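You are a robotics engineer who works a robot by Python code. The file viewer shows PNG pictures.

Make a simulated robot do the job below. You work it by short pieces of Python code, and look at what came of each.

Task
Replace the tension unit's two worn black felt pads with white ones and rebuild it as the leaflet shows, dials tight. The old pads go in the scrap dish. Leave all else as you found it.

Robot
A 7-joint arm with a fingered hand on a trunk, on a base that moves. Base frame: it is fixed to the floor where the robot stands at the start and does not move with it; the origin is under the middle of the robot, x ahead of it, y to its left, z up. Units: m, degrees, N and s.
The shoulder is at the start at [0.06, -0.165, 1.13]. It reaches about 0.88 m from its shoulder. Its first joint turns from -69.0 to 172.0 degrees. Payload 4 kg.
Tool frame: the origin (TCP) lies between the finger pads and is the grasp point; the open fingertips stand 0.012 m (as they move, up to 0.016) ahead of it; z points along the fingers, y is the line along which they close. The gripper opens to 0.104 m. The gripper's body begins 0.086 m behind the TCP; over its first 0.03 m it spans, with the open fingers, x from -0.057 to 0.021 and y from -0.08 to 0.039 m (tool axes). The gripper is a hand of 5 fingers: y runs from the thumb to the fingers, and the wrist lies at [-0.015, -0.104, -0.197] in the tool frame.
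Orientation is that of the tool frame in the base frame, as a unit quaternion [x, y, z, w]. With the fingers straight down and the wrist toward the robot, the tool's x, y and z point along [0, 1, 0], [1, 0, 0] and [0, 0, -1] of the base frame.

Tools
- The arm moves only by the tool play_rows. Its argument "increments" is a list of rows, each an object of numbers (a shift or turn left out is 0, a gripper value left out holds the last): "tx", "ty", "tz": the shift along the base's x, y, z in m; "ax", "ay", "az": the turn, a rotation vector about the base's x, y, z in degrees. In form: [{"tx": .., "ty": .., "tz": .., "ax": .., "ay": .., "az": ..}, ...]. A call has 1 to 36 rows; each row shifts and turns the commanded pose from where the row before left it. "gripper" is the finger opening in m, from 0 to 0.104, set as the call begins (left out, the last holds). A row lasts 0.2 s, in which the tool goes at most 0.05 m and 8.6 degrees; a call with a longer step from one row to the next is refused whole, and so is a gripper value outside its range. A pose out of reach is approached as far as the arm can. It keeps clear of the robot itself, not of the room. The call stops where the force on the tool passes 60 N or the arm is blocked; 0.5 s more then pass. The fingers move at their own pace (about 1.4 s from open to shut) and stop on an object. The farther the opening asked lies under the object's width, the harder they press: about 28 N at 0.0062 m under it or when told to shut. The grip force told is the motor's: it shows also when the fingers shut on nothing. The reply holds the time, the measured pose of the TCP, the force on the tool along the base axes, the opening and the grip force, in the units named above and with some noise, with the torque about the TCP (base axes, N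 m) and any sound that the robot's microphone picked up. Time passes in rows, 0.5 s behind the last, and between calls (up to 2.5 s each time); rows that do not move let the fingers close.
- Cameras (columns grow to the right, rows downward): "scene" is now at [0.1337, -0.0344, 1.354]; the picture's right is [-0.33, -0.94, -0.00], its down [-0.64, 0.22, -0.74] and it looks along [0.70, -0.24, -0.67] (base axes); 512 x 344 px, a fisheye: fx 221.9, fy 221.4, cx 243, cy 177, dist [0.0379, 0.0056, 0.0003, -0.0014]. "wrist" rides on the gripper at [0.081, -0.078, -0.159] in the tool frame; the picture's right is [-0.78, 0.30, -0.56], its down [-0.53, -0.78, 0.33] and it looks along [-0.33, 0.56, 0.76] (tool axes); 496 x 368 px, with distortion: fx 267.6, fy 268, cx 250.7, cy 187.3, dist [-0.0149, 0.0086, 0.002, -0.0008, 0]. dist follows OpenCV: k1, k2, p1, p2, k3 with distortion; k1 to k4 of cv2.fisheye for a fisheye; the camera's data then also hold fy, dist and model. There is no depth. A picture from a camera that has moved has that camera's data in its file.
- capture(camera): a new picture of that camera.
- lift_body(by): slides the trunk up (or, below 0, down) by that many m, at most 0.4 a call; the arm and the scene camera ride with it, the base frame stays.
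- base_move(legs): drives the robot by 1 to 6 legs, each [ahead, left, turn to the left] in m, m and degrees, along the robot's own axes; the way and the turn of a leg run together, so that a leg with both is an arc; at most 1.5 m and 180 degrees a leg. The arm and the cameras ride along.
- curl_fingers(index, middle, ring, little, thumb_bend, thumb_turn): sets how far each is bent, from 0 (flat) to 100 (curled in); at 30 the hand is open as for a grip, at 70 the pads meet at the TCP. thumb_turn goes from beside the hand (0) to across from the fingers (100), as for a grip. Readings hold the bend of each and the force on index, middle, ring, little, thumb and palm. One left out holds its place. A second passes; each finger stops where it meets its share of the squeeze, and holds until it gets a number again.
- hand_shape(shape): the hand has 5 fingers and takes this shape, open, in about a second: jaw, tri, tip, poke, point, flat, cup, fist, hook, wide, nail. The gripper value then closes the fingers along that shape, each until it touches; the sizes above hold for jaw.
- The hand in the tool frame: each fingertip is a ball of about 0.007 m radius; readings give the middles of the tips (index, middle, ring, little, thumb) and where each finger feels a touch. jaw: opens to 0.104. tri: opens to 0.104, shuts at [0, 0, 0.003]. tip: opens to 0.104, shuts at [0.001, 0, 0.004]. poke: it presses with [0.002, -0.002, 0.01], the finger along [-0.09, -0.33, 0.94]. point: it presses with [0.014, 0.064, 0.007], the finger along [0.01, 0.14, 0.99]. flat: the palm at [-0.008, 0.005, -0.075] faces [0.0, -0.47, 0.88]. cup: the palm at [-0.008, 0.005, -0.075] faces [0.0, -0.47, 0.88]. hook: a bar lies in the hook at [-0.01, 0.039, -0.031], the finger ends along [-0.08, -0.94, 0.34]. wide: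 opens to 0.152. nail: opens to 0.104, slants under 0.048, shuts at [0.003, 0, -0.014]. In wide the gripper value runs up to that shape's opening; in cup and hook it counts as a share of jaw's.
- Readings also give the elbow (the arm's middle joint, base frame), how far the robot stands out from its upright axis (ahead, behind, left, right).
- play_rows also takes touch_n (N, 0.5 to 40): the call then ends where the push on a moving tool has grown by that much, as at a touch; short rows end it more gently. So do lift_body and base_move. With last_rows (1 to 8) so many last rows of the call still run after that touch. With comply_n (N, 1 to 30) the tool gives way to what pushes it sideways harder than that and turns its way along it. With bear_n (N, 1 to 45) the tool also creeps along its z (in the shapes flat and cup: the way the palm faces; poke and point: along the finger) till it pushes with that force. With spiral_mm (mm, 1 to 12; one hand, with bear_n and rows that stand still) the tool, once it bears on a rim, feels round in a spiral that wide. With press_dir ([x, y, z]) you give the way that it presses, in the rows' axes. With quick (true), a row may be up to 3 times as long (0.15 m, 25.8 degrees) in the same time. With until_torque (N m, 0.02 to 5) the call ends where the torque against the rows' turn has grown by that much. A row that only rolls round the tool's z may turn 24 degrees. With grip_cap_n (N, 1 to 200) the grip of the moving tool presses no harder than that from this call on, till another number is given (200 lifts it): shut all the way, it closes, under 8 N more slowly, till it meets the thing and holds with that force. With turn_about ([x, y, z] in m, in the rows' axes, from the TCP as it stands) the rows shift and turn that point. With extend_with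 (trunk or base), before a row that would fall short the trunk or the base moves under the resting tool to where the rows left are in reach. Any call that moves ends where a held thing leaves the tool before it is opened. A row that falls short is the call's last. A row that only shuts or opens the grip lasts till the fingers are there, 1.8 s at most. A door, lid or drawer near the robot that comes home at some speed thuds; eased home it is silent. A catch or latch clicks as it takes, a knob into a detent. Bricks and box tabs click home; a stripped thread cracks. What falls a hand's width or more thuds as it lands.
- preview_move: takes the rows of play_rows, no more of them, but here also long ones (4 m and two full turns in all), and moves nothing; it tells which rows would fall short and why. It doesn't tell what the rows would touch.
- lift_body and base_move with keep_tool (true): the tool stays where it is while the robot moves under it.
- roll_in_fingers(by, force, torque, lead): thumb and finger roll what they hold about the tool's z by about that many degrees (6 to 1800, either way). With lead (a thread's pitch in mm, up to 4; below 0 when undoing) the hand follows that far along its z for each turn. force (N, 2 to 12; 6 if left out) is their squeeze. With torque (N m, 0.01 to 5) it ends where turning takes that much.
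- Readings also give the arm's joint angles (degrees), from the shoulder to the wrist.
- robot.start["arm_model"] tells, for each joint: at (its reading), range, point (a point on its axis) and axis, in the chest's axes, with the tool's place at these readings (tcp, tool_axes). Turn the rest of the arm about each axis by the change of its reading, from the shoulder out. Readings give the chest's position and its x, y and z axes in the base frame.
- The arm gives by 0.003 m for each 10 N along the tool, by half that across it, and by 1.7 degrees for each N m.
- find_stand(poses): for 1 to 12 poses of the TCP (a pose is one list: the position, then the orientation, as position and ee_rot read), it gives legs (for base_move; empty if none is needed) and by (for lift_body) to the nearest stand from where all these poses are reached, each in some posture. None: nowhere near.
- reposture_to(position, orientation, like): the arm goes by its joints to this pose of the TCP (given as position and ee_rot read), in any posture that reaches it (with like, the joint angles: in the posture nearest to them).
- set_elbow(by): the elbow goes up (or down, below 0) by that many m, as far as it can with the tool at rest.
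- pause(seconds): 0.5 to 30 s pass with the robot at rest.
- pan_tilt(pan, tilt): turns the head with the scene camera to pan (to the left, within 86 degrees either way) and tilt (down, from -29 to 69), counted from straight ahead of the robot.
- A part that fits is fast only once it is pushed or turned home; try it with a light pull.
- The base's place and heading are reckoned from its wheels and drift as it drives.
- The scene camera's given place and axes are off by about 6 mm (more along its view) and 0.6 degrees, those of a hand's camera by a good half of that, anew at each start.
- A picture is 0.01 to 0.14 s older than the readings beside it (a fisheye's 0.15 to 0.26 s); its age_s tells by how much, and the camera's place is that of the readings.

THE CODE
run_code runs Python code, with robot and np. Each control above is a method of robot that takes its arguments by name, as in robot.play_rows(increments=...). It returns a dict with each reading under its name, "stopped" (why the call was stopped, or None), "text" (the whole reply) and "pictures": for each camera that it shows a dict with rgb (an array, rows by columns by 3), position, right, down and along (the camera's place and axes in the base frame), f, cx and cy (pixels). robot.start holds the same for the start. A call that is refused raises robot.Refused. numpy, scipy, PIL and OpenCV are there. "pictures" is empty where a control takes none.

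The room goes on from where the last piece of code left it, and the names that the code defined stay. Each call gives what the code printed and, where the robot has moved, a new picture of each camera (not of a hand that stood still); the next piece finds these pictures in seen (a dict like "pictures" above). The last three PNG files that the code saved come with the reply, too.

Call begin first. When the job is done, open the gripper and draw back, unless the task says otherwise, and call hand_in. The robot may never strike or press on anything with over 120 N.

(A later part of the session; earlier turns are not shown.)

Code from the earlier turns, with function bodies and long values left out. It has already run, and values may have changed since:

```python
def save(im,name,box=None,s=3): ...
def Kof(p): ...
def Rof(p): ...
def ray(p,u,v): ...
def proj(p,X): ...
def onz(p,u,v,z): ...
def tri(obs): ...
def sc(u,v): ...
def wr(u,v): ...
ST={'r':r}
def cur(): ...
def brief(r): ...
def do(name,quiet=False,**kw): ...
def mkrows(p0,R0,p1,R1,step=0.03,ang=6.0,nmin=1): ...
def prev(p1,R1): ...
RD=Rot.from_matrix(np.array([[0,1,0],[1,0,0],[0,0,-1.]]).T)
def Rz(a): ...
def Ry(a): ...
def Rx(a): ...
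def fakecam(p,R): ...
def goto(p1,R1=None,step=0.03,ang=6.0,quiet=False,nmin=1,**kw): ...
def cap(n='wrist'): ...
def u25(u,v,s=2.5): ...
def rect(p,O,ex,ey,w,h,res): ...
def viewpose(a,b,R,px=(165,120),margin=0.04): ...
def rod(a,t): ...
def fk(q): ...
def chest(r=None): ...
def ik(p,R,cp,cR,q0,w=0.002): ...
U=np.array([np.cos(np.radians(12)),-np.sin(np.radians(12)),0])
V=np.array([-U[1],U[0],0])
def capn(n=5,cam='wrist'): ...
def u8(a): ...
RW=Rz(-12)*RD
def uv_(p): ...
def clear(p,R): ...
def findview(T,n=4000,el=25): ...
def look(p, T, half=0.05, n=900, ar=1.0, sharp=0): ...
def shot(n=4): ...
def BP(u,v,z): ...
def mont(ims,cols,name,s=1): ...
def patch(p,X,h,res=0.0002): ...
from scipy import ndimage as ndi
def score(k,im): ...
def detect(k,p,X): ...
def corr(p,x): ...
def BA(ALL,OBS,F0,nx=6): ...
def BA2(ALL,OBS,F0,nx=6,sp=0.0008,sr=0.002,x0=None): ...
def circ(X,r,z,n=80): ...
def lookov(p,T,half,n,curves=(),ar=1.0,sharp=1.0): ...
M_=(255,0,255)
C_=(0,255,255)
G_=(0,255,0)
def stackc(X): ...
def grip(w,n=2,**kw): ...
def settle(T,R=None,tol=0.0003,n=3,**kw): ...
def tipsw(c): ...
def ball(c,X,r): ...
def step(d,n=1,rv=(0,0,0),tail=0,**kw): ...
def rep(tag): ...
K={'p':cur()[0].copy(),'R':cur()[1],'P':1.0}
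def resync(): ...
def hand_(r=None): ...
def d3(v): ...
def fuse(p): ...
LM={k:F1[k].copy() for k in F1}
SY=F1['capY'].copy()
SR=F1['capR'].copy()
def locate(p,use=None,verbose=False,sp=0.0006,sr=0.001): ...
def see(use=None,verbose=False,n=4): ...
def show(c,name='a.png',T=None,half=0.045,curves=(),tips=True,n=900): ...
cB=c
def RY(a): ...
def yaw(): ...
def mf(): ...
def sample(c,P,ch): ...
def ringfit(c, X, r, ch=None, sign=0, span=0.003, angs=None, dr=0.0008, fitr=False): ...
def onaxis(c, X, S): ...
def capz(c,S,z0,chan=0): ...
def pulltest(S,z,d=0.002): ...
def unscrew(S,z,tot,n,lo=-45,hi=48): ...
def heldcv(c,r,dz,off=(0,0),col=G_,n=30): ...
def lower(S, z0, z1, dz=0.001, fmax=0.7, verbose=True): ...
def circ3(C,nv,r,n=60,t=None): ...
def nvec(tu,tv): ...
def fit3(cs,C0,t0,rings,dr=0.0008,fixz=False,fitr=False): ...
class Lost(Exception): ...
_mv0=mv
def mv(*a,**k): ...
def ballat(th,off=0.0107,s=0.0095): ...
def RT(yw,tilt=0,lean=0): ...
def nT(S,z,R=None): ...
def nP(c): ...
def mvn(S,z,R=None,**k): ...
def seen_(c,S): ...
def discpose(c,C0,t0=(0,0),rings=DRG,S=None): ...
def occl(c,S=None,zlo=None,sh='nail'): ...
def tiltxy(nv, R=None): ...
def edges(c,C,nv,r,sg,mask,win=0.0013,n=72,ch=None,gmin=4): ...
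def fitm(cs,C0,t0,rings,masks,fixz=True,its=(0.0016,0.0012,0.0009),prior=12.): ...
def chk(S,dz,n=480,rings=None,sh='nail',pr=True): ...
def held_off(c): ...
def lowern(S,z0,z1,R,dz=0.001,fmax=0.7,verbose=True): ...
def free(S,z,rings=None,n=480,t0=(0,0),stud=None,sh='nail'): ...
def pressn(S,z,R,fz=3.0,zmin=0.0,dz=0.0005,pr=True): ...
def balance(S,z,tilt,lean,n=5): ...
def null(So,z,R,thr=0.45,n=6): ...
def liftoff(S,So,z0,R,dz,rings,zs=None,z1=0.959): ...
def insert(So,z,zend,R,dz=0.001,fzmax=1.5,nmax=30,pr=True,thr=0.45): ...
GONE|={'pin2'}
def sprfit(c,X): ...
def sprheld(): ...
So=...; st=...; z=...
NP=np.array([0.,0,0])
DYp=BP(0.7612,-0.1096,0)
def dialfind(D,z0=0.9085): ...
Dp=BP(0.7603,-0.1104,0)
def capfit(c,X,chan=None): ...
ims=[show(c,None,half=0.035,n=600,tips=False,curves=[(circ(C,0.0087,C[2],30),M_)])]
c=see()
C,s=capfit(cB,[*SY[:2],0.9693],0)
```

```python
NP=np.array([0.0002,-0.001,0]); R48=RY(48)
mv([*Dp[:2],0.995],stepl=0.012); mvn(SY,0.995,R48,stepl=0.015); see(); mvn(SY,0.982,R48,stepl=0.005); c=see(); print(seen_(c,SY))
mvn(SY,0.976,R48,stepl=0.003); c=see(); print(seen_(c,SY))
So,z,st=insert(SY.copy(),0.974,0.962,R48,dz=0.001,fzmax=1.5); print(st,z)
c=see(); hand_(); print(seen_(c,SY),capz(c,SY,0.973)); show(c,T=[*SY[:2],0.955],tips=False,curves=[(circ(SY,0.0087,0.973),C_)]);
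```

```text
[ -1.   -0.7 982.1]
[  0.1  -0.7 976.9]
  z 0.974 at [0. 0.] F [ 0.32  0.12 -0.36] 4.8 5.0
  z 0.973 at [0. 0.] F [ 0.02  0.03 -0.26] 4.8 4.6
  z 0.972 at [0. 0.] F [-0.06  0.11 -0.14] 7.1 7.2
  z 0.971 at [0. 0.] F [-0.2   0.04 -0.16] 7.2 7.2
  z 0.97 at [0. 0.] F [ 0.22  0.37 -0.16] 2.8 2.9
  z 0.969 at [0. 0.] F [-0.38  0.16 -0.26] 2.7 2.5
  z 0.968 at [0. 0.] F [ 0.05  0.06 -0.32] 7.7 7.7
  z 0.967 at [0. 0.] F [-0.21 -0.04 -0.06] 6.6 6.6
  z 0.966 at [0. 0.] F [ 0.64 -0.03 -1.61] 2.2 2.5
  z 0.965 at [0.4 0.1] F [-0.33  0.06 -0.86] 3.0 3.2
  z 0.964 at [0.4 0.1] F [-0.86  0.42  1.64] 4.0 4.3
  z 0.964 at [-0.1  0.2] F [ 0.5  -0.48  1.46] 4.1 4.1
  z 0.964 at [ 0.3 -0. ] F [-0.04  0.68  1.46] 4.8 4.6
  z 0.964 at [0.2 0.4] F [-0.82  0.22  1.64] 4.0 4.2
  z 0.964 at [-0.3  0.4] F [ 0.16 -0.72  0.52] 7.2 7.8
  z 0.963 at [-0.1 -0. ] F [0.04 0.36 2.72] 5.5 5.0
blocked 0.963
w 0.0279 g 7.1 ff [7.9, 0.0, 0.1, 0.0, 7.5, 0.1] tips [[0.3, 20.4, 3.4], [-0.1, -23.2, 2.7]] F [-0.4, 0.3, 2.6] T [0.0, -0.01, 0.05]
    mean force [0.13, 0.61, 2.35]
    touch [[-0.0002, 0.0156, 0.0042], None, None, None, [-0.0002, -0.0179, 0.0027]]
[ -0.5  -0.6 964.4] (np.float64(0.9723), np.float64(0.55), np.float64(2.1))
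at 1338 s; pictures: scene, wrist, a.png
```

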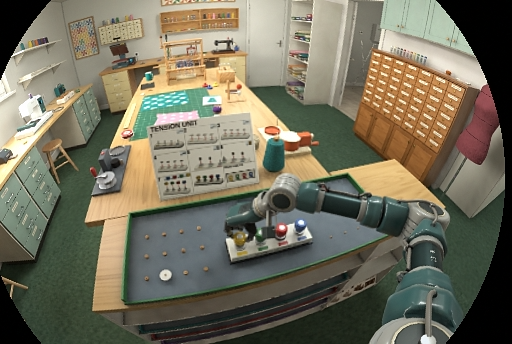

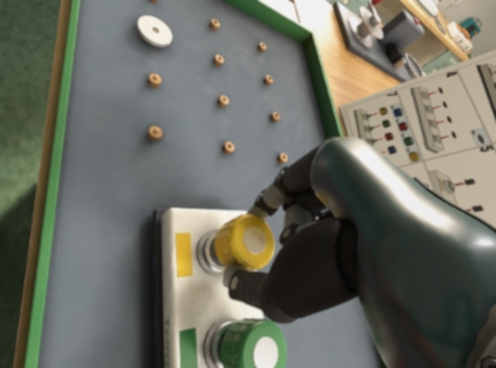

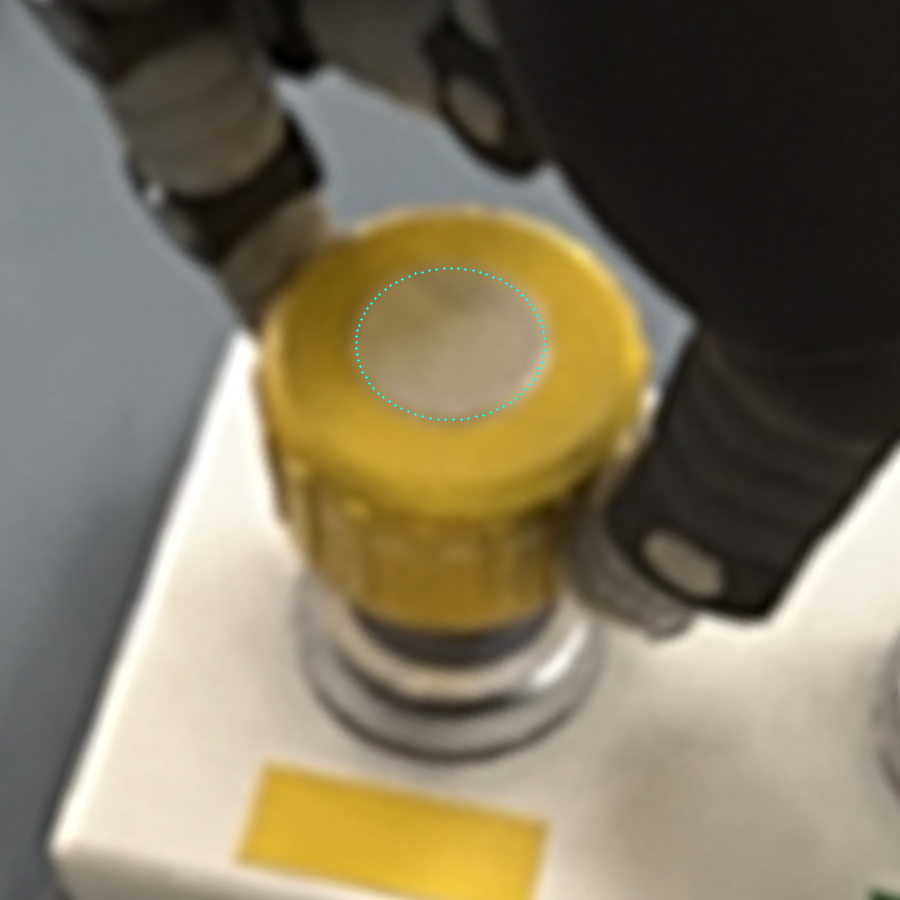

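```python
zY=0.9642
def Tz(n=4):
    return np.mean([do('pause',quiet=True,seconds=0.5)['torque'][2] for i in range(n)])
for a in (25,2,-21,-45):
    r=mvn(SY,zY,RY(a),ang=5,tail=2,until_torque=0.2); print(a,r['mean force'],r['torque'],r['finger forces'][0],r['finger forces'][4], r.get('sound'))
f0=mf(); mvn(SY,zY+0.0025,K['R']); f1=mf(); print('pull',f0,f1); mvn(SY,zY+0.0005,K['R'])
c=see(); print(capz(c,SY,0.973)); show(c,T=[*SY[:2],0.955],tips=False,curves=[(circ(SY,0.0087,0.973),C_)]);
```

```text
25 [-0.05, 0.19, -1.07] [-0.01, 0.02, -0.01] 6.9 7.1 None
2 [-0.22, -1.86, -1.36] [-0.03, 0.0, 0.06] 5.8 6.4 None
-21 [-1.62, -1.76, -0.19] [-0.02, 0.01, 0.03] 4.7 5.4 None
-45 [-0.96, -0.29, 1.33] [0.01, 0.0, 0.02] 4.2 4.8 None
pull [-0.86 -0.02  0.98] [-0.78  0.99 -2.69]
(np.float64(0.9731), np.float64(-0.27), np.float64(4.6))
at 1348 s; pictures: scene, wrist, a.png
```

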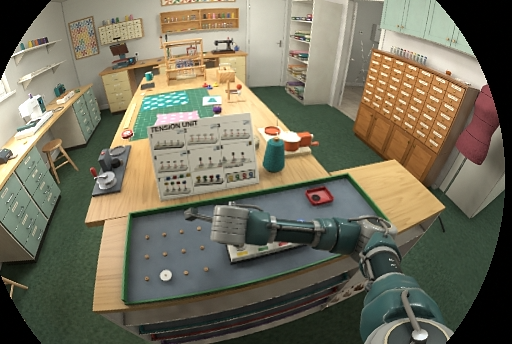

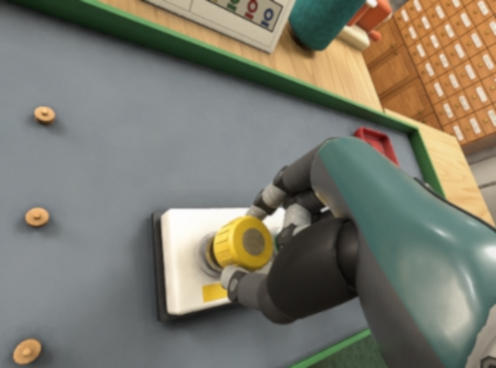

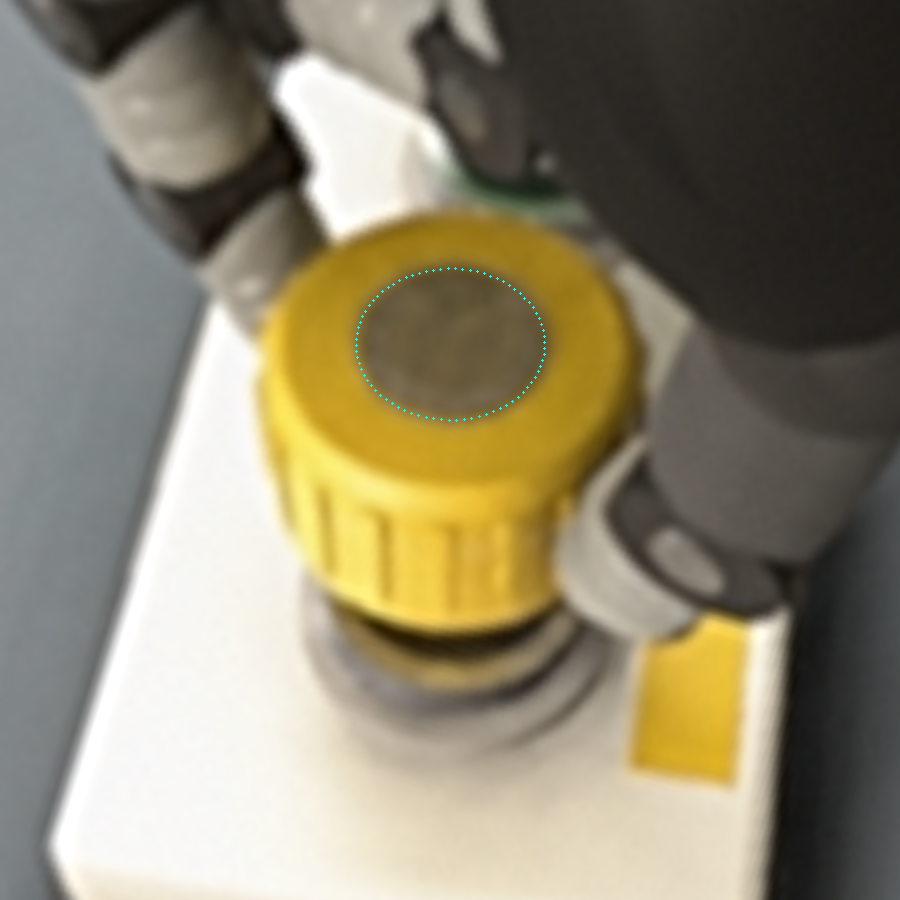

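```python
NP=np.array([0.,0,0])
def screw(S,z,tot,n,lo=-45,hi=48,ut=0.1):
    for i in range(n):
        grip(0.046,3)
        mv([*S[:2],z],RY(-12),ang=8); c=see(); cz=capz(c,S,z+0.008)
        mv([*S[:2],z],RY(hi),ang=8); see(n=2); mv([*S[:2],z]); grip(0.028,6,grip_cap_n=8)
        z-=0.00022; r=_mv0([*S[:2],z],RY(lo),ang=5,until_torque=ut)
        if r['stopped']:
            resync(); K['R']=RY(yaw()); tot+=hi-yaw(); print('tot',round(tot),'cap before',cz[0],r['torque'],r['contact_force'],r['finger forces']); print(r['text'][-300:]); return z,tot,True
        tot+=hi-lo; print('tot',tot,'cap before',cz[0],cz[1],'T',r['torque'],'F',r['contact_force'],r['finger forces'][0],r['finger forces'][4])
    return z,tot,False
zY,tot,tight=screw(SY,0.9648,93,13)
```

```text
tot 186 cap before 0.9725 -0.22 T [-0.03, -0.03, 0.03] F [0.0, -2.6, -0.1] 8.1 6.4
tot 279 cap before 0.9723 -0.62 T [0.01, -0.02, 0.01] F [0.4, -1.1, 0.6] 4.0 2.2
tot 372 cap before 0.9722 -0.91 T [0.0, -0.03, 0.04] F [1.0, -1.6, 0.1] 8.0 6.5
tot 465 cap before 0.9721 -0.7 T [0.02, -0.02, 0.02] F [-0.5, -1.7, 0.3] 4.0 2.8
tot 558 cap before 0.9713 -0.3 T [-0.01, -0.04, 0.01] F [-2.3, -2.4, -0.4] 6.9 6.7
tot 651 cap before 0.9711 -0.42 T [-0.02, 0.0, 0.06] F [-1.7, -3.3, 0.0] 6.6 6.8
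tot 744 cap before 0.9708 -0.57 T [-0.01, -0.04, 0.04] F [-1.5, -2.1, 0.6] 6.9 6.7
tot 837 cap before 0.971 -0.28 T [-0.01, 0.0, 0.02] F [-1.8, -3.0, 1.8] 4.3 5.0
tot 930 cap before 0.9702 -0.08 T [0.02, 0.01, 0.04] F [-1.7, -2.7, 0.4] 7.2 6.3
tot 1023 cap before 0.9698 -0.22 T [0.0, -0.02, 0.02] F [-1.8, -1.1, -0.9] 6.8 8.3
tot 1116 cap before 0.9699 0.25 T [0.04, 0.02, 0.02] F [-2.1, -1.5, 2.1] 6.7 7.3
tot 1209 cap before 0.9695 -0.37 T [-0.04, -0.01, 0.07] F [-2.3, -0.9, -0.2] 6.1 7.9
tot 1302 cap before 0.9695 -0.28 T [-0.02, -0.05, 0.06] F [-3.0, -0.4, 0.3] 6.0 7.2
at 1523 s; pictures: scene, wrist
```

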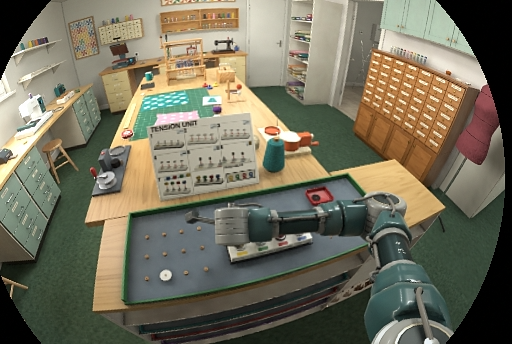

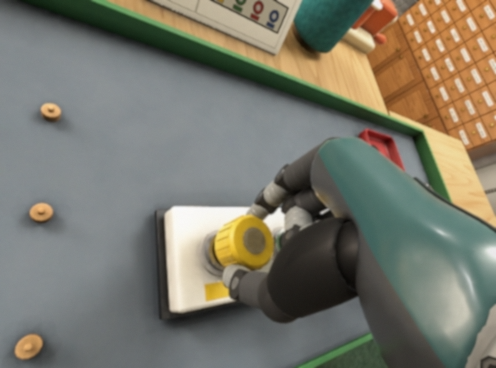

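```python
def ribs(c,S,zc,N=None):
    w=c['position']-S; a0=np.arctan2(w[1],w[0]); t=a0+np.radians(np.arange(-62,20,1.))
    ch=np.asarray(c['rgb'],float)[...,:2].mean(-1); I=0
    for dz in (0.008,0.011,0.014,0.017):
        P=np.c_[S[0]+0.0184*np.cos(t),S[1]+0.0184*np.sin(t),np.full(len(t),zc-dz)]; I=I+sample(c,P,ch)/4
    I=(I-ndi.gaussian_filter1d(I,9))*np.hanning(len(t))
    if N is None: return [(n,round(abs(np.sum(I*np.exp(-1j*n*t))))) for n in range(12,24)]
    z=np.sum(I*np.exp(-1j*N*t)); return (-np.degrees(np.angle(z))/N)%(360/N),abs(z)
print(ribs(cB,SY,0.9693))
def fine(S,z,yaws,gcap=8,tmax=0.16,N=16):
    grip(0.046,3); mv([*S[:2],z],RY(yaws[0]),ang=8); see(); mv([*S[:2],z]); grip(0.026,6,grip_cap_n=gcap); pr=None
    for a in yaws:
        r=_mv0([*S[:2],z],RY(a),ang=3,until_torque=tmax) if a!=yaws[0] else ST['r']
        if r['stopped']: resync(); K['R']=RY(yaw())
        t=Tz(5); c=see(n=3); ph,am=ribs(c,S,0.9692,N); ya=(c['TR']*RD.inv()).as_euler('ZYX',degrees=True)[0]
        d=0 if pr is None else (ph-pr[0]-(ya-pr[1])*0.5+180/N)%(360/N)-180/N+(ya-pr[1])*0.5
        print('yaw',round(ya,1),'Tz',round(t,3),'dial moved',round(d,1),'amp',round(am),'F',ST['r']['mean force'],ST['r']['finger forces'][0],ST['r']['finger forces'][4],[k for k in r if 'sound' in k or 'heard' in k]); pr=(ph,ya)
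        if t>tmax or r['stopped']: break
    return c
c=fine(SY,0.962,[30,20,10,0,-10,-20,-30,-40])
```

```text
[(12, 93), (13, 148), (14, 204), (15, 254), (16, 290), (17, 309), (18, 308), (19, 288), (20, 252), (21, 207), (22, 158), (23, 112)]
yaw 31.3 Tz -0.022 dial moved 0 amp 135 F [1.28, -0.27, -0.22] 7.4 6.3 []
yaw 21.5 Tz 0.042 dial moved -5.5 amp 165 F [2.03, -0.57, -0.27] 7.8 6.2 []
yaw 11.4 Tz 0.06 dial moved -12.2 amp 228 F [0.68, -3.14, -0.21] 6.7 6.7 []
yaw 1.5 Tz 0.02 dial moved -10.4 amp 303 F [1.57, -1.75, -0.36] 7.3 5.7 []
yaw -8.3 Tz 0.046 dial moved -9.2 amp 289 F [1.02, -2.32, 0.17] 6.9 5.9 []
yaw -18.5 Tz 0.068 dial moved -9.1 amp 291 F [0.86, -1.66, -0.23] 7.5 6.1 []
yaw -28.7 Tz 0.05 dial moved -9.7 amp 256 F [-1.19, -1.44, -0.88] 6.3 7.3 []
yaw -38.6 Tz 0.078 dial moved -10.4 amp 217 F [0.39, -1.92, 0.16] 7.7 5.9 []
at 1563 s; pictures: scene, wrist
```

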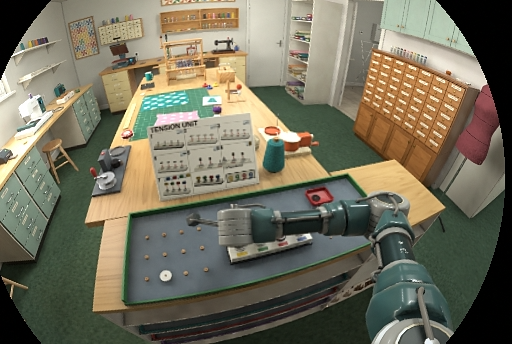

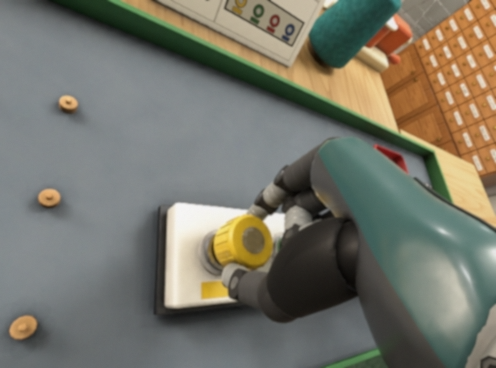

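```python
c=fine(SY,0.962,[30,20,10,0,-10,-20,-30,-40],N=17); print(capz(c,SY,0.969))
```

```text
yaw 31.3 Tz -0.026 dial moved 0 amp 131 F [1.71, 1.48, 0.35] 8.3 6.1 []
yaw 21.5 Tz 0.076 dial moved -6.8 amp 200 F [-0.09, -0.22, -0.01] 7.2 7.4 []
yaw 11.4 Tz 0.064 dial moved -9.9 amp 256 F [2.36, -0.82, 0.03] 8.7 6.8 []
yaw 1.3 Tz 0.1 dial moved -9.6 amp 293 F [2.35, -1.89, -0.02] 8.8 7.0 []
yaw -8.5 Tz 0.102 dial moved -9.2 amp 317 F [1.18, -2.98, -0.12] 8.8 7.0 []
yaw -18.6 Tz 0.106 dial moved -11.2 amp 307 F [2.6, -2.41, 0.07] 8.7 6.8 []
yaw -28.5 Tz 0.136 dial moved -7.2 amp 283 F [2.18, -1.85, -0.26] 8.7 6.7 []
yaw -38.5 Tz 0.124 dial moved -7.8 amp 256 F [2.84, -1.86, -0.28] 9.2 6.0 []
(np.float64(0.9696), np.float64(-0.22), np.float64(3.8))
at 1604 s; pictures: scene, wrist
```

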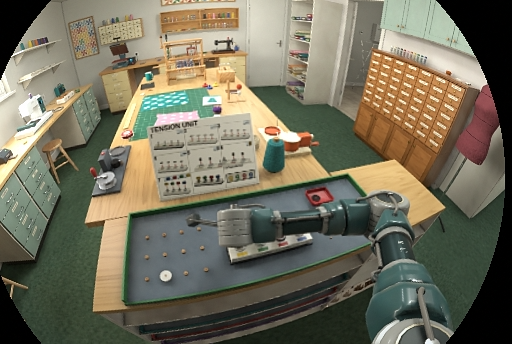

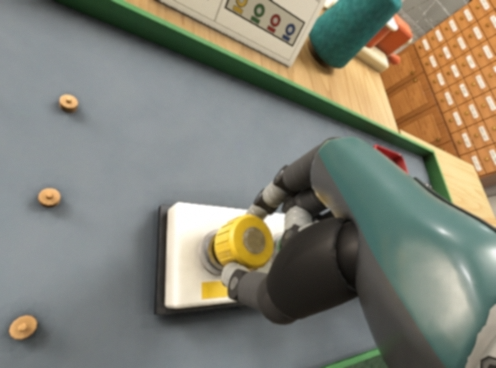

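```python
grip(0.05,3); mv([*SY[:2],0.962],RW,ang=8); mv([*SY[:2],0.995],stepl=0.008); c=see(); 
SR[2]=0.9692
mv([*SR[:2],0.995]); c=see(use=list(LM),verbose=True); print(capz(c,SR,0.9692,1)); mv([*SR[:2],0.98]); see(); mv([*SR[:2],0.9615],stepl=0.007); c=see(verbose=True); print(d3(c['Tp']-SR),capz(c,SR,0.9692,0),ST['r']['joint angles'])
show(c,curves=[(circ(SR,0.0087,0.9692),C_)]);
```

```text
LM [('capY', 0.05), ('capG', 0.14), ('capR', 0.59), ('labR', 0.3), ('p34', 0.06)]
(np.float64(0.9689), np.float64(0.0), np.float64(6.6))
[ 0.2  0.8 -8.7] (np.float64(0.9673), np.float64(-1.61), np.float64(2.7)) [67.7, 72.8, -88.0, 121.4, 40.1, -55.9, 63.2]
at 1614 s; pictures: scene, wrist, a.png
```

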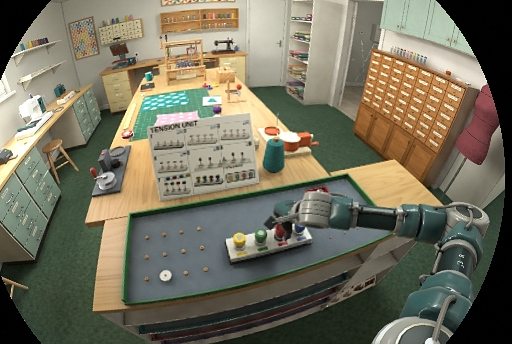

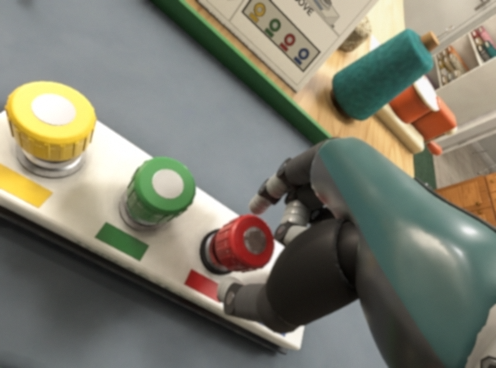

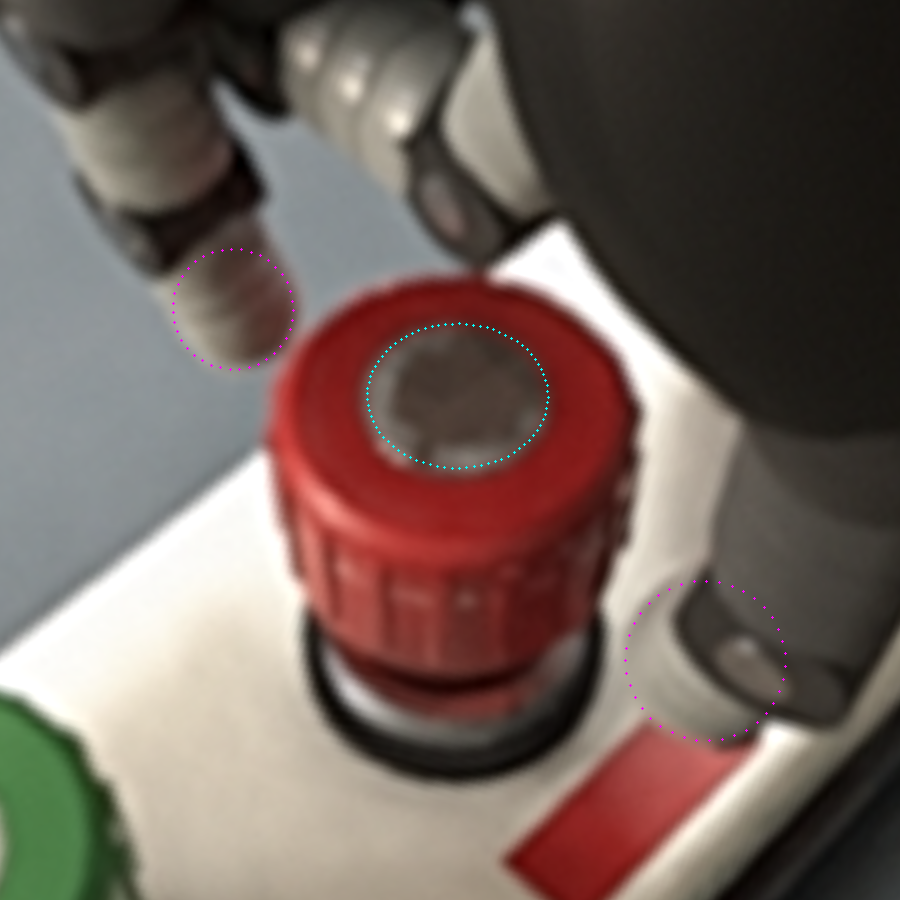

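```python
_det0=detect
def detect(k,p,X):
    d=_det0(k,p,X)
    if d is not None or k[:3] not in('lab',): return d
    uv=proj(p,X)[0]
    if not(5<uv[0]<491 and 5<uv[1]<363) or (np.array(X)-p['position'])@p['along']<0.05: return None
    h=0.022;res=0.0003; im=patch(p,X,h,res); s=score(k,im); n=s.shape[0]; valid=im.sum(-1)>3
    band=np.zeros_like(valid); band[n//2-30:n//2+30]=True
    hi=np.percentile(s[n//2-12:n//2+12,n//2-30:n//2+30],50); lo=np.median(s[n//2+26:n//2+30,n//2-30:n//2+30])
    if hi-lo<0.15: return None
    lab,nl=ndi.label((s>(hi+lo)/2)&valid&band); mi=lab==lab[n//2,n//2]
    if lab[n//2,n//2]==0 or (ndi.binary_dilation(mi,iterations=3)&~valid).any(): return None
    ys,xs=np.nonzero(mi); w_,h_=np.ptp(xs)*res,np.ptp(ys)*res
    if not(0.030<w_<0.0345 and 0.0105<h_<0.0142 and mi.sum()*res**2>0.85*w_*h_): return None
    return proj(p,np.array(X)+U*(h-ys.mean()*res)+V*(h-xs.mean()*res))[0],mi.sum()*res**2
USE=[k for k in LM if k!='capR']
_see0=see
def see(use=None,verbose=False,n=4): return _see0(use or USE,verbose,n)
K['new']=True; c=see(verbose=True); print(d3(c['Tp']-SR),capz(c,SR,0.9692,1))
def ribs(c,S,zc,N=17):
    w=c['position']-S; a0=np.arctan2(w[1],w[0]); t=a0+np.radians(np.arange(-62,20,1.))
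    ch=np.asarray(c['rgb'],float)[...,:2].mean(-1); I=0
    for dz in (0.008,0.011,0.014,0.017):
        P=np.c_[S[0]+0.0184*np.cos(t),S[1]+0.0184*np.sin(t),np.full(len(t),zc-dz)]; I=I+sample(c,P,ch)/4
    I=(I-ndi.gaussian_filter1d(I,9))*np.hanning(len(t)); z=np.sum(I*np.exp(-1j*N*t)); return (-np.degrees(np.angle(z))/N)%(360/N),abs(z)
c=fine(SR,0.9617,[-45,-40,-35,-30,-20,-10,0,10,20,30,40],gcap=9,tmax=0.4,N=18)
```

```text
LM [('capY', 0.1), ('capG', 0.17), ('labG', 0.11)]
[ 0.3  0.6 -8.6] (np.float64(0.9685), np.float64(0.3), np.float64(3.8))
yaw -43.7 Tz -0.004 dial moved 0 amp 197 F [-1.34, 0.24, 0.48] 7.4 8.3 []
yaw -39.0 Tz -0.108 dial moved 1.2 amp 204 F [-2.76, 0.44, 0.05] 6.9 8.8 []
yaw -34.0 Tz -0.168 dial moved 2.6 amp 233 F [-0.97, 0.73, 0.16] 8.1 9.3 []
yaw -29.1 Tz -0.214 dial moved 4.6 amp 223 F [-0.07, 0.41, -0.29] 7.9 8.7 []
yaw -19.1 Tz -0.196 dial moved 10.6 amp 222 F [-1.54, 0.39, -0.04] 7.5 8.9 []
yaw -9.0 Tz -0.166 dial moved 10.9 amp 199 F [2.17, 0.66, -0.24] 9.0 7.6 []
yaw 0.9 Tz -0.16 dial moved 9.3 amp 182 F [-0.54, 0.35, 1.67] 7.9 8.4 []
yaw 11.1 Tz -0.15 dial moved 9.9 amp 144 F [1.13, -0.2, 0.85] 9.3 7.8 []
yaw 21.0 Tz -0.15 dial moved 9.8 amp 121 F [1.38, 0.33, 1.09] 9.2 7.9 []
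yaw 30.9 Tz -0.12 dial moved 9.5 amp 80 F [-1.14, 1.13, 0.04] 7.6 8.2 []
yaw 41.1 Tz -0.114 dial moved 9.5 amp 65 F [-0.44, 0.46, 1.66] 7.8 7.8 []
at 1663 s; pictures: scene, wrist
```

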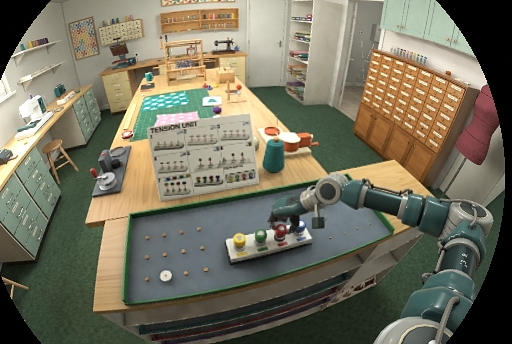

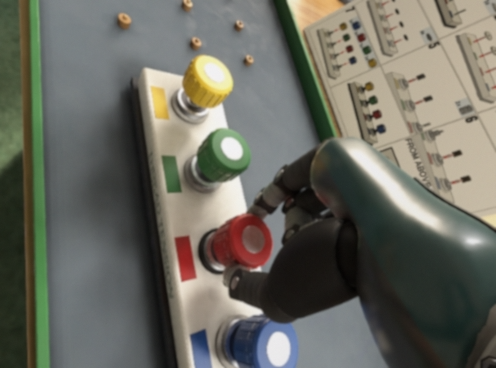

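```python
_capz0=capz
def capz(c,S,z0,chan=None): return _capz0(c,S,z0,(1 if np.linalg.norm(S[:2]-SR[:2])<0.01 else 0) if chan is None else chan)
zR,tot,fr=unscrew(SR,0.9619,75,12,lo=-48,hi=42)
```

```text
tot 75 z 0.9619 F [-0.51  0.63  2.05] [ 1.85 -0.15 -1.74]
   cap 0.9692 0.12 4.1 [ 0.2  0.2 -6.2]
    [0.03, -0.05, -0.11] [7.6, 0.1, 0.0, 0.0, 6.4, 0.0]
tot 165 z 0.9621 F [ 1.95 -0.41 -0.46] [ 2.66 -0.48 -0.65]
free?
at 1680 s; pictures: scene, wrist
```

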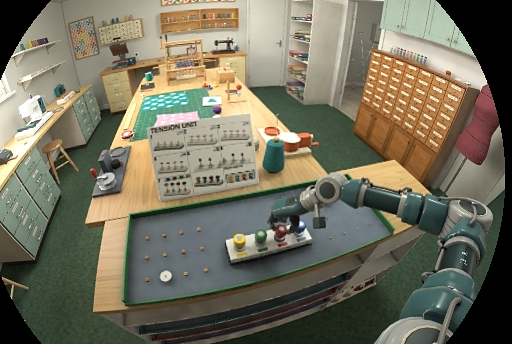

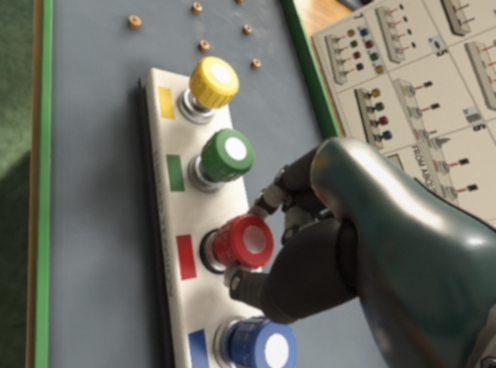

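```python
if not fr: zR,tot,fr=unscrew(SR,zR,tot,10,lo=-48,hi=42)
c=see(); hand_(); show(c,T=[*SR[:2],0.955],curves=[(circ(SR,0.0087,0.9693),C_)],tips=False);
```

```text
w 0.0307 g 8.4 ff [7.8, 0.1, 0.1, 0.0, 6.3, 0.0] tips [[0.1, 21.5, 3.8], [-0.8, -23.0, 3.4]] F [2.6, -1.0, -1.0] T [0.0, -0.03, -0.07]
    mean force [2.72, -0.59, -0.96]
    touch [[-0.0007, 0.0179, 0.0036], None, None, None, [-0.0013, -0.0171, 0.0015]]
at 1680 s; pictures: scene, wrist, a.png
```

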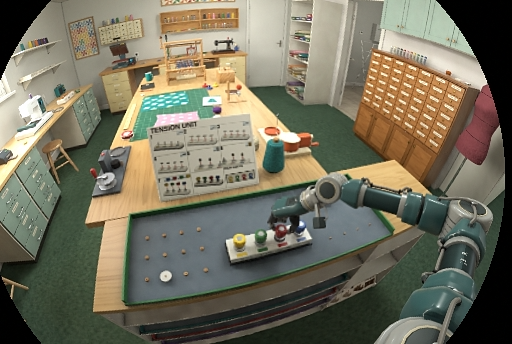

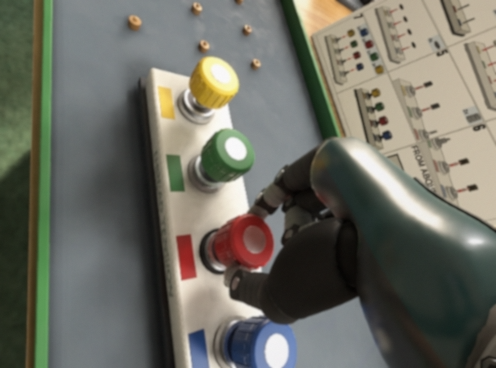

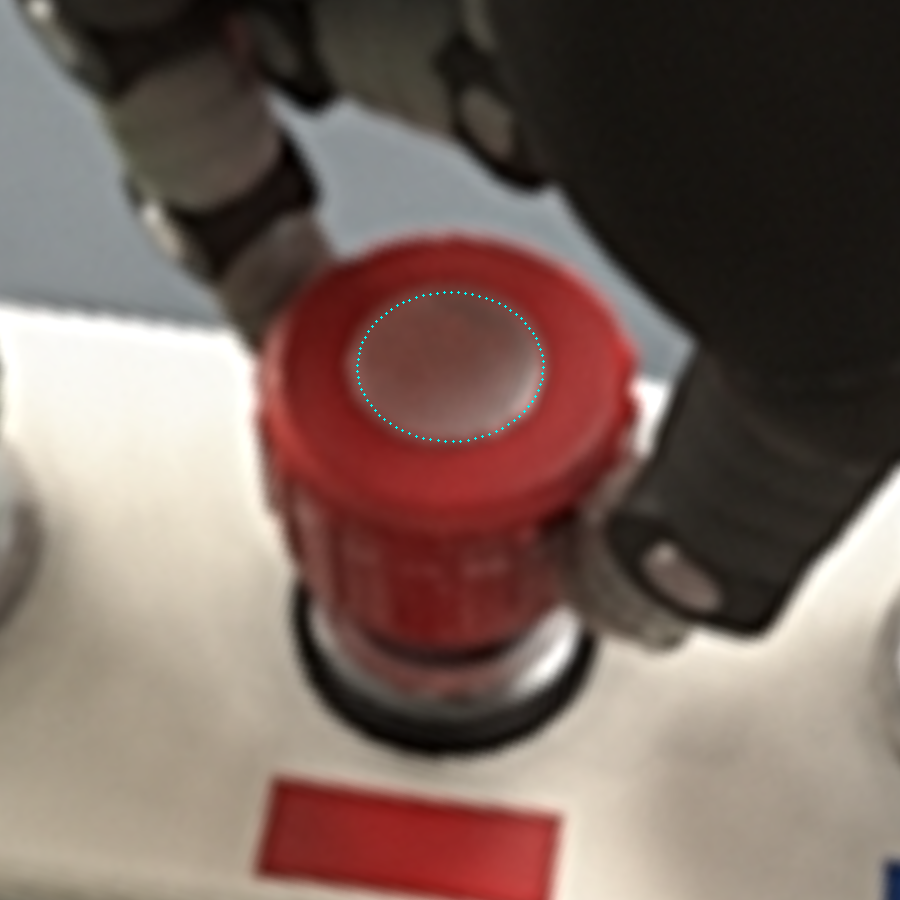

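```python
def unscrew(S,z,tot,n,lo=-48,hi=42,test_from=1100):
    for i in range(n):
        if tot>=test_from:
            f0,f1=pulltest(S,z); print('tot',tot,'z',round(z,4),'F',f0,f1)
            if f1[2]>-1.2:
                mv([*S[:2],z+0.004]); f2=mf(); print('   more',f2)
                if f2[2]>-1.0: print('free'); return z+0.004,tot,True
        mv([*S[:2],z]); grip(0.046,3)
        mv([*S[:2],z],RY(-12),ang=8); c=see(); cz=capz(c,S,z+0.008); print('tot',tot,'cap',cz[0],cz[1],cz[2],d3(c['Tp']-S))
        mv([*S[:2],z],RY(lo),ang=8); grip(0.028,6,grip_cap_n=8)
        z+=0.00024; r=mv([*S[:2],z],RY(hi),ang=7); tot+=hi-lo; print('   ',r['torque'],r['finger forces'])
        if r['stopped']: break
    return z,tot,False
zR,tot,fr=unscrew(SR,0.9618,165,20)
c=see(); hand_(); show(c,T=[*SR[:2],0.955],curves=[(circ(SR,0.0087,0.9693),C_)],tips=False);
```

```text
tot 165 cap 0.9693 0.04 4.1 [-0.4  0.2 -6.8]
    [0.0, 0.01, -0.03] [8.3, 0.1, 0.0, 0.0, 5.8, 0.1]
tot 255 cap 0.9697 0.04 4.3 [-0.6 -0.2 -5.9]
    [0.04, -0.07, 0.0] [8.0, 0.0, 0.0, 0.1, 5.8, 0.0]
tot 345 cap 0.9706 -0.15 4.1 [-0.7 -0.6 -7. ]
    [0.01, -0.02, -0.05] [7.3, 0.0, 0.1, 0.0, 6.5, 0.1]
tot 435 cap 0.9706 -0.06 3.6 [ 0.7 -0.6 -6.4]
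    [-0.01, 0.01, -0.09] [6.4, 0.0, 0.0, 0.0, 7.2, 0.0]
tot 525 cap 0.9706 0.02 3.5 [ 0.4  0.7 -6.7]
    [-0.02, -0.01, -0.06] [8.4, 0.1, 0.1, 0.0, 6.7, 0.1]
tot 615 cap 0.9711 -0.35 4.1 [-0.  -0.2 -6.6]
    [0.0, -0.02, -0.05] [4.6, 0.0, 0.0, 0.1, 3.1, 0.0]
tot 705 cap 0.971 0.01 3.9 [ 0.5  0.7 -7.5]
    [-0.02, -0.01, -0.04] [7.7, 0.0, 0.1, 0.0, 7.0, 0.0]
tot 795 cap 0.9712 0.13 3.5 [ 0.3 -0.1 -5.7]
    [0.03, -0.02, -0.02] [7.6, 0.0, 0.1, 0.0, 7.0, 0.0]
tot 885 cap 0.9715 -0.08 3.5 [ 0.2  0.3 -5.9]
    [-0.04, -0.02, -0.04] [8.0, 0.0, 0.1, 0.1, 6.2, 0.1]
tot 975 cap 0.9721 -0.19 4.1 [ 0.1  0.2 -6.1]
    [-0.01, -0.01, -0.04] [6.6, 0.0, 0.0, 0.1, 5.7, 0.0]
tot 1065 cap 0.9723 -0.2 3.8 [ 0.5  0.6 -5.7]
    [0.03, -0.03, -0.03] [8.9, 0.1, 0.0, 0.0, 7.0, 0.1]
tot 1155 z 0.9644 F [1.03 2.05 1.72] [ 0.81  2.46 -1.12]
  off by [-0.3  0.5 -4.6]
   more [ 1.65  1.78 -2.82]
tot 1155 cap 0.972 0.17 3.8 [ 1.  -0.4 -2.1]
    [0.0, -0.07, -0.02] [6.9, 0.0, 0.0, 0.0, 7.2, 0.0]
tot 1245 z 0.9647 F [-1.    1.13  1.95] [ 0.79 -0.21 -2.78]
tot 1245 cap 0.9728 0.08 3.9 [-0.4  0.1 -2.9]
    [0.01, -0.01, -0.06] [8.3, 0.0, 0.0, 0.0, 6.3, 0.0]
tot 1335 z 0.9649 F [1.91 1.46 0.92] [ 1.78  2.02 -1.36]
tot 1335 cap 0.9732 0.03 4.4 [-0.3  0.1 -4. ]
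    [0.01, 0.0, -0.02] [7.4, 0.1, 0.0, 0.0, 6.0, 0.0]
tot 1425 z 0.9652 F [ 1.66  0.86 -0.01] [ 1.26  0.03 -1.91]
tot 1425 cap 0.9729 0.01 4.2 [ 0.2  0.9 -5. ]
    [0.01, 0.0, 0.0] [7.6, 0.0, 0.0, 0.0, 6.1, 0.0]
tot 1515 z 0.9654 F [1.42 0.58 1.83] [ 1.07  2.31 -0.47]
   more [ 1.01  0.85 -0.89]
free
w 0.0298 g 8.1 ff [7.3, 0.0, 0.0, 0.0, 6.3, 0.0] tips [[0.3, 20.8, 4.0], [1.2, -23.8, 2.5]] F [0.6, 0.0, -1.7] T [0.02, -0.03, 0.02]
    mean force [1.09, 0.57, -0.95]
    touch [[0.0014, 0.0167, 0.0046], None, None, None, [-0.0019, -0.0187, 0.0035]]
at 1863 s; pictures: scene, wrist, a.png
```

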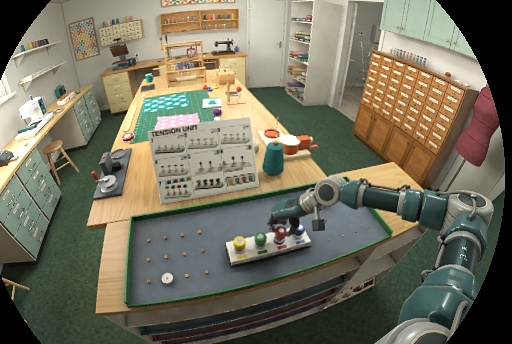

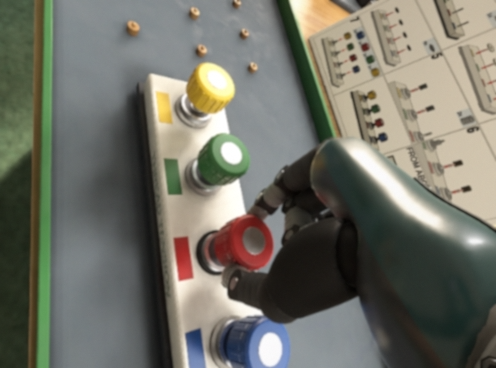

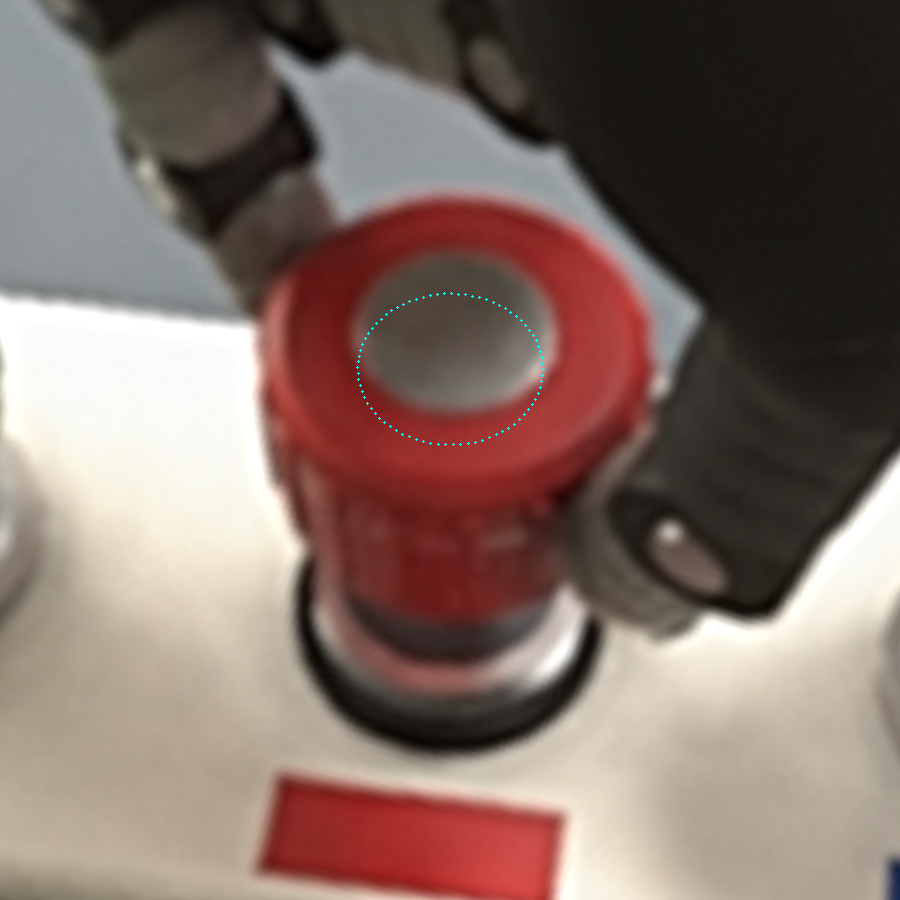

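```python
for z in (0.972,0.976,0.983,0.997):
    mv([*SR[:2],z],stepl=0.002); print(z,mf(),ST['r']['finger forces'])
mv([*SR[:2],1.003],RW); c=see(); ims=[show(c,None,T=[*SR[:2],0.97],half=0.05,n=600,tips=False)]
DRd=BP(0.76,-0.12,0)
mv([*DRd[:2],1.003],stepl=0.02); mv([*DRd[:2],0.915],stepl=0.015); c=see(verbose=True); mv([*DRd[:2],0.907],stepl=0.003)
z,hit=lower(DRd,0.907,0.897,0.001,fmax=0.6)
c=see(); hand_(); ims.append(show(c,None,half=0.04,n=600,tips=False))
if hit:
    mv([*DRd[:2],z+0.0005]); grip(0.056,5); mv([*DRd[:2],0.95],stepl=0.01); c=see(); C,s=capfit(c,[*DRd[:2],0.9095],1); CRd=C; print(d3(C),s)
    ims.append(show(c,None,T=C,half=0.04,n=600,tips=False,curves=[(circ(C,0.0087,C[2],30),C_)]))
mont(ims,3,'a.png')
```

```text
0.972 [-0.09 -0.1  -0.47] [6.9, 0.0, 0.0, 0.0, 7.1, 0.0]
0.976 [ 0.06 -0.06  0.06] [7.0, 0.1, 0.1, 0.0, 7.0, 0.0]
0.983 [-0.29  0.15 -0.14] [6.9, 0.0, 0.0, 0.0, 7.0, 0.0]
0.997 [-0.25 -0.09 -0.08] [7.0, 0.0, 0.0, 0.1, 6.9, 0.1]
LM [('p34', 0.01)]
  z 0.906 [-0.25  0.07 -0.28]
  z 0.905 [-0.25  0.   -0.39]
  z 0.904 [-0.08  0.15 -0.24]
  z 0.903 [-0.14 -0.15  0.03]
  z 0.902 [ 0.05 -0.09 -0.17]
  z 0.901 [ 0.12 -0.25  0.49]
  z 0.9 [ 0.11 -0.1   1.24]
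w 0.0313 g 8.0 ff [7.4, 0.1, 0.0, 0.0, 7.0, 0.0] tips [[0.3, 20.8, 4.0], [-0.7, -23.2, 2.3]] F [-0.3, -0.6, 1.1] T [-0.02, -0.01, 0.02]
    mean force [0.51, -0.13, 0.94]
    touch [[0.0012, 0.017, 0.0041], None, None, None, [-0.0015, -0.0184, 0.0015]]
[ 759.8 -120.2  909.5] 7.347947344354497
at 1892 s; pictures: scene, wrist, a.png
```

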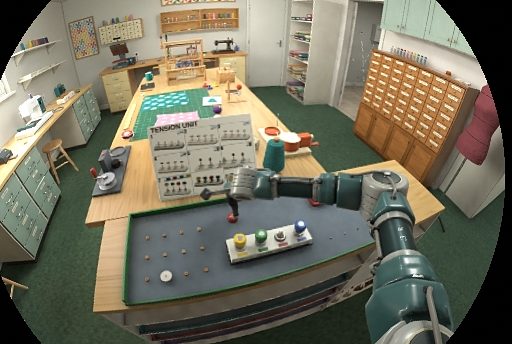

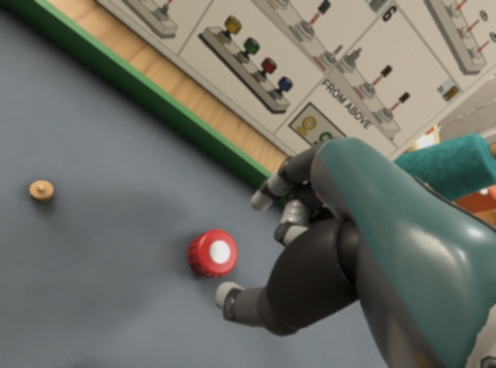

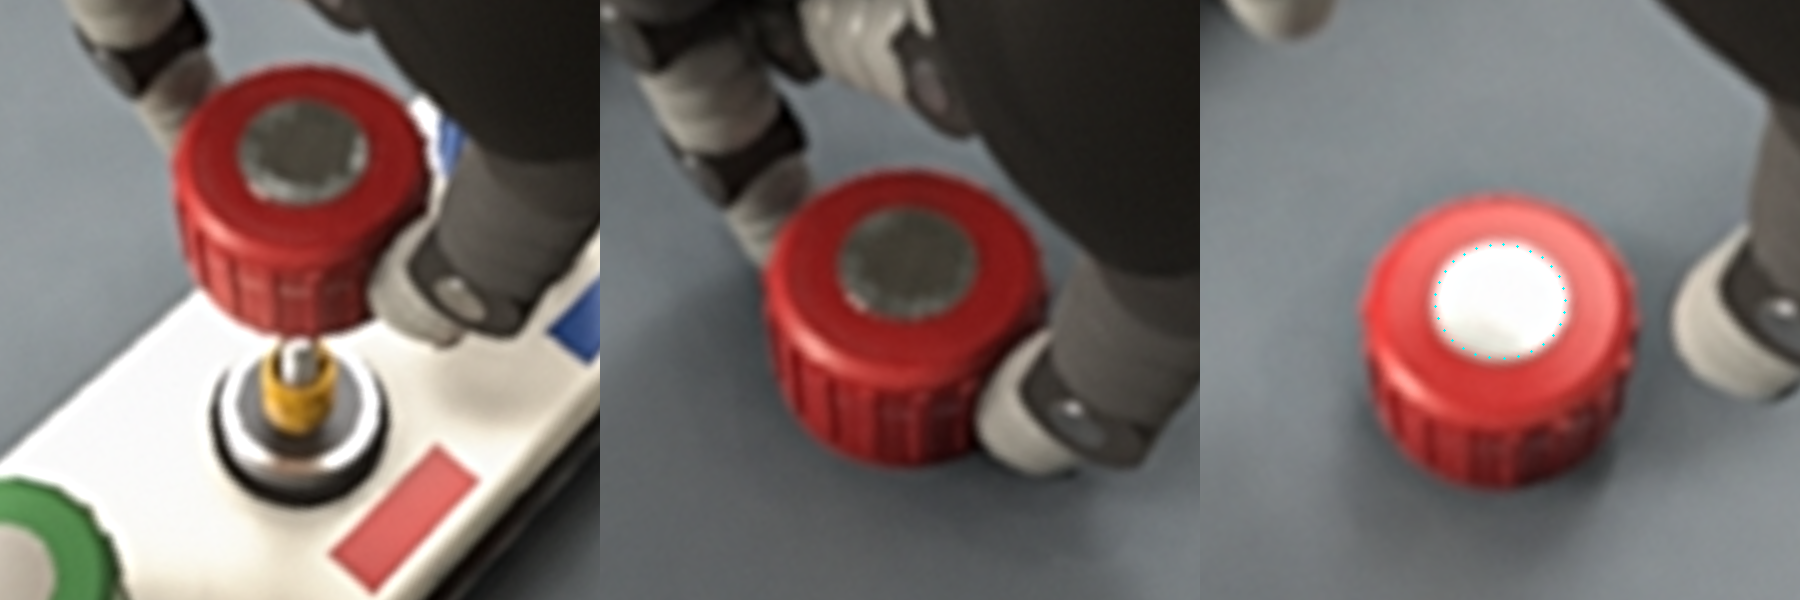

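```python
GONE-={'pin2'}; GONE|={'capR'}
mv([*DRd[:2],1.003],stepl=0.015); mv([*SR[:2],1.003]); grip(0.03,4); see(); mv([*SR[:2],0.98]); c=see(verbose=True)
cv=[(circ(SR,0.018,0.9244),M_),(circ(SR,0.015,0.9305),C_),(circ(SR,0.0062,0.947,30),G_),(circ(SR,0.0025,0.956,16),(255,0,0))]
ims=[show(c,None,T=[*SR[:2],0.94],half=0.03,n=600,tips=False,curves=cv)]
mv([*SR[:2],0.96],stepl=0.007); see(); mv([*SR[:2],0.9464],stepl=0.005); c=see(verbose=True); print(d3(c['Tp']-SR))
grip(0.006,10,grip_cap_n=3); hand_()
for z in (0.955,0.985):
    mv([*SR[:2],z],stepl=0.003); c=see(); hand_(); ims.append(show(c,None,half=0.03,n=600,tips=False,curves=[heldcv(c,0.0062,0.0012),heldcv(c,0.0062,-0.0148)]))
mont(ims,3,'a.png')
```

```text
LM [('capY', 0.12), ('capG', 0.07), ('labG', 0.37), ('labR', 0.25), ('labB', 0.47)]
LM [('capY', 0.07), ('capG', 0.14), ('labG', 0.07)]
[  0.3   0.2 -23.6]
w 0.011 g 3.5 ff [2.9, 0.1, 0.0, 0.1, 2.9, 0.0] tips [[1.2, 10.6, 3.7], [-0.2, -12.7, 3.0]] F [-0.7, -0.6, -0.3] T [0.01, -0.01, -0.04]
    mean force [-0.06, 0.14, -0.06]
    touch [[0.0012, 0.007, 0.004], None, None, None, [0.0008, -0.0075, 0.0028]]
    joints allow a turn about the tool's z of [120.0, -30.0]
w 0.0104 g 2.9 ff [2.5, 0.1, 0.0, 0.0, 2.7, 0.0] tips [[1.2, 10.6, 3.7], [1.4, -12.8, 3.1]] F [0.0, -0.7, 0.6] T [-0.03, 0.0, 0.02]
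    mean force [-0.24, 0.13, 0.14]
    touch [[0.0005, 0.0064, 0.0037], None, None, None, [0.0009, -0.0074, 0.003]]
w 0.0102 g 3.1 ff [2.5, 0.0, 0.1, 0.0, 2.7, 0.0] tips [[1.2, 10.6, 3.7], [-0.3, -12.7, 3.1]] F [-0.4, 0.3, 0.1] T [0.0, -0.01, -0.03]
    mean force [-0.04, -0.23, -0.33]
    touch [[0.0, 0.0062, 0.0036], None, None, None, [0.0003, -0.007, 0.0031]]
at 1908 s; pictures: scene, wrist, a.png
```

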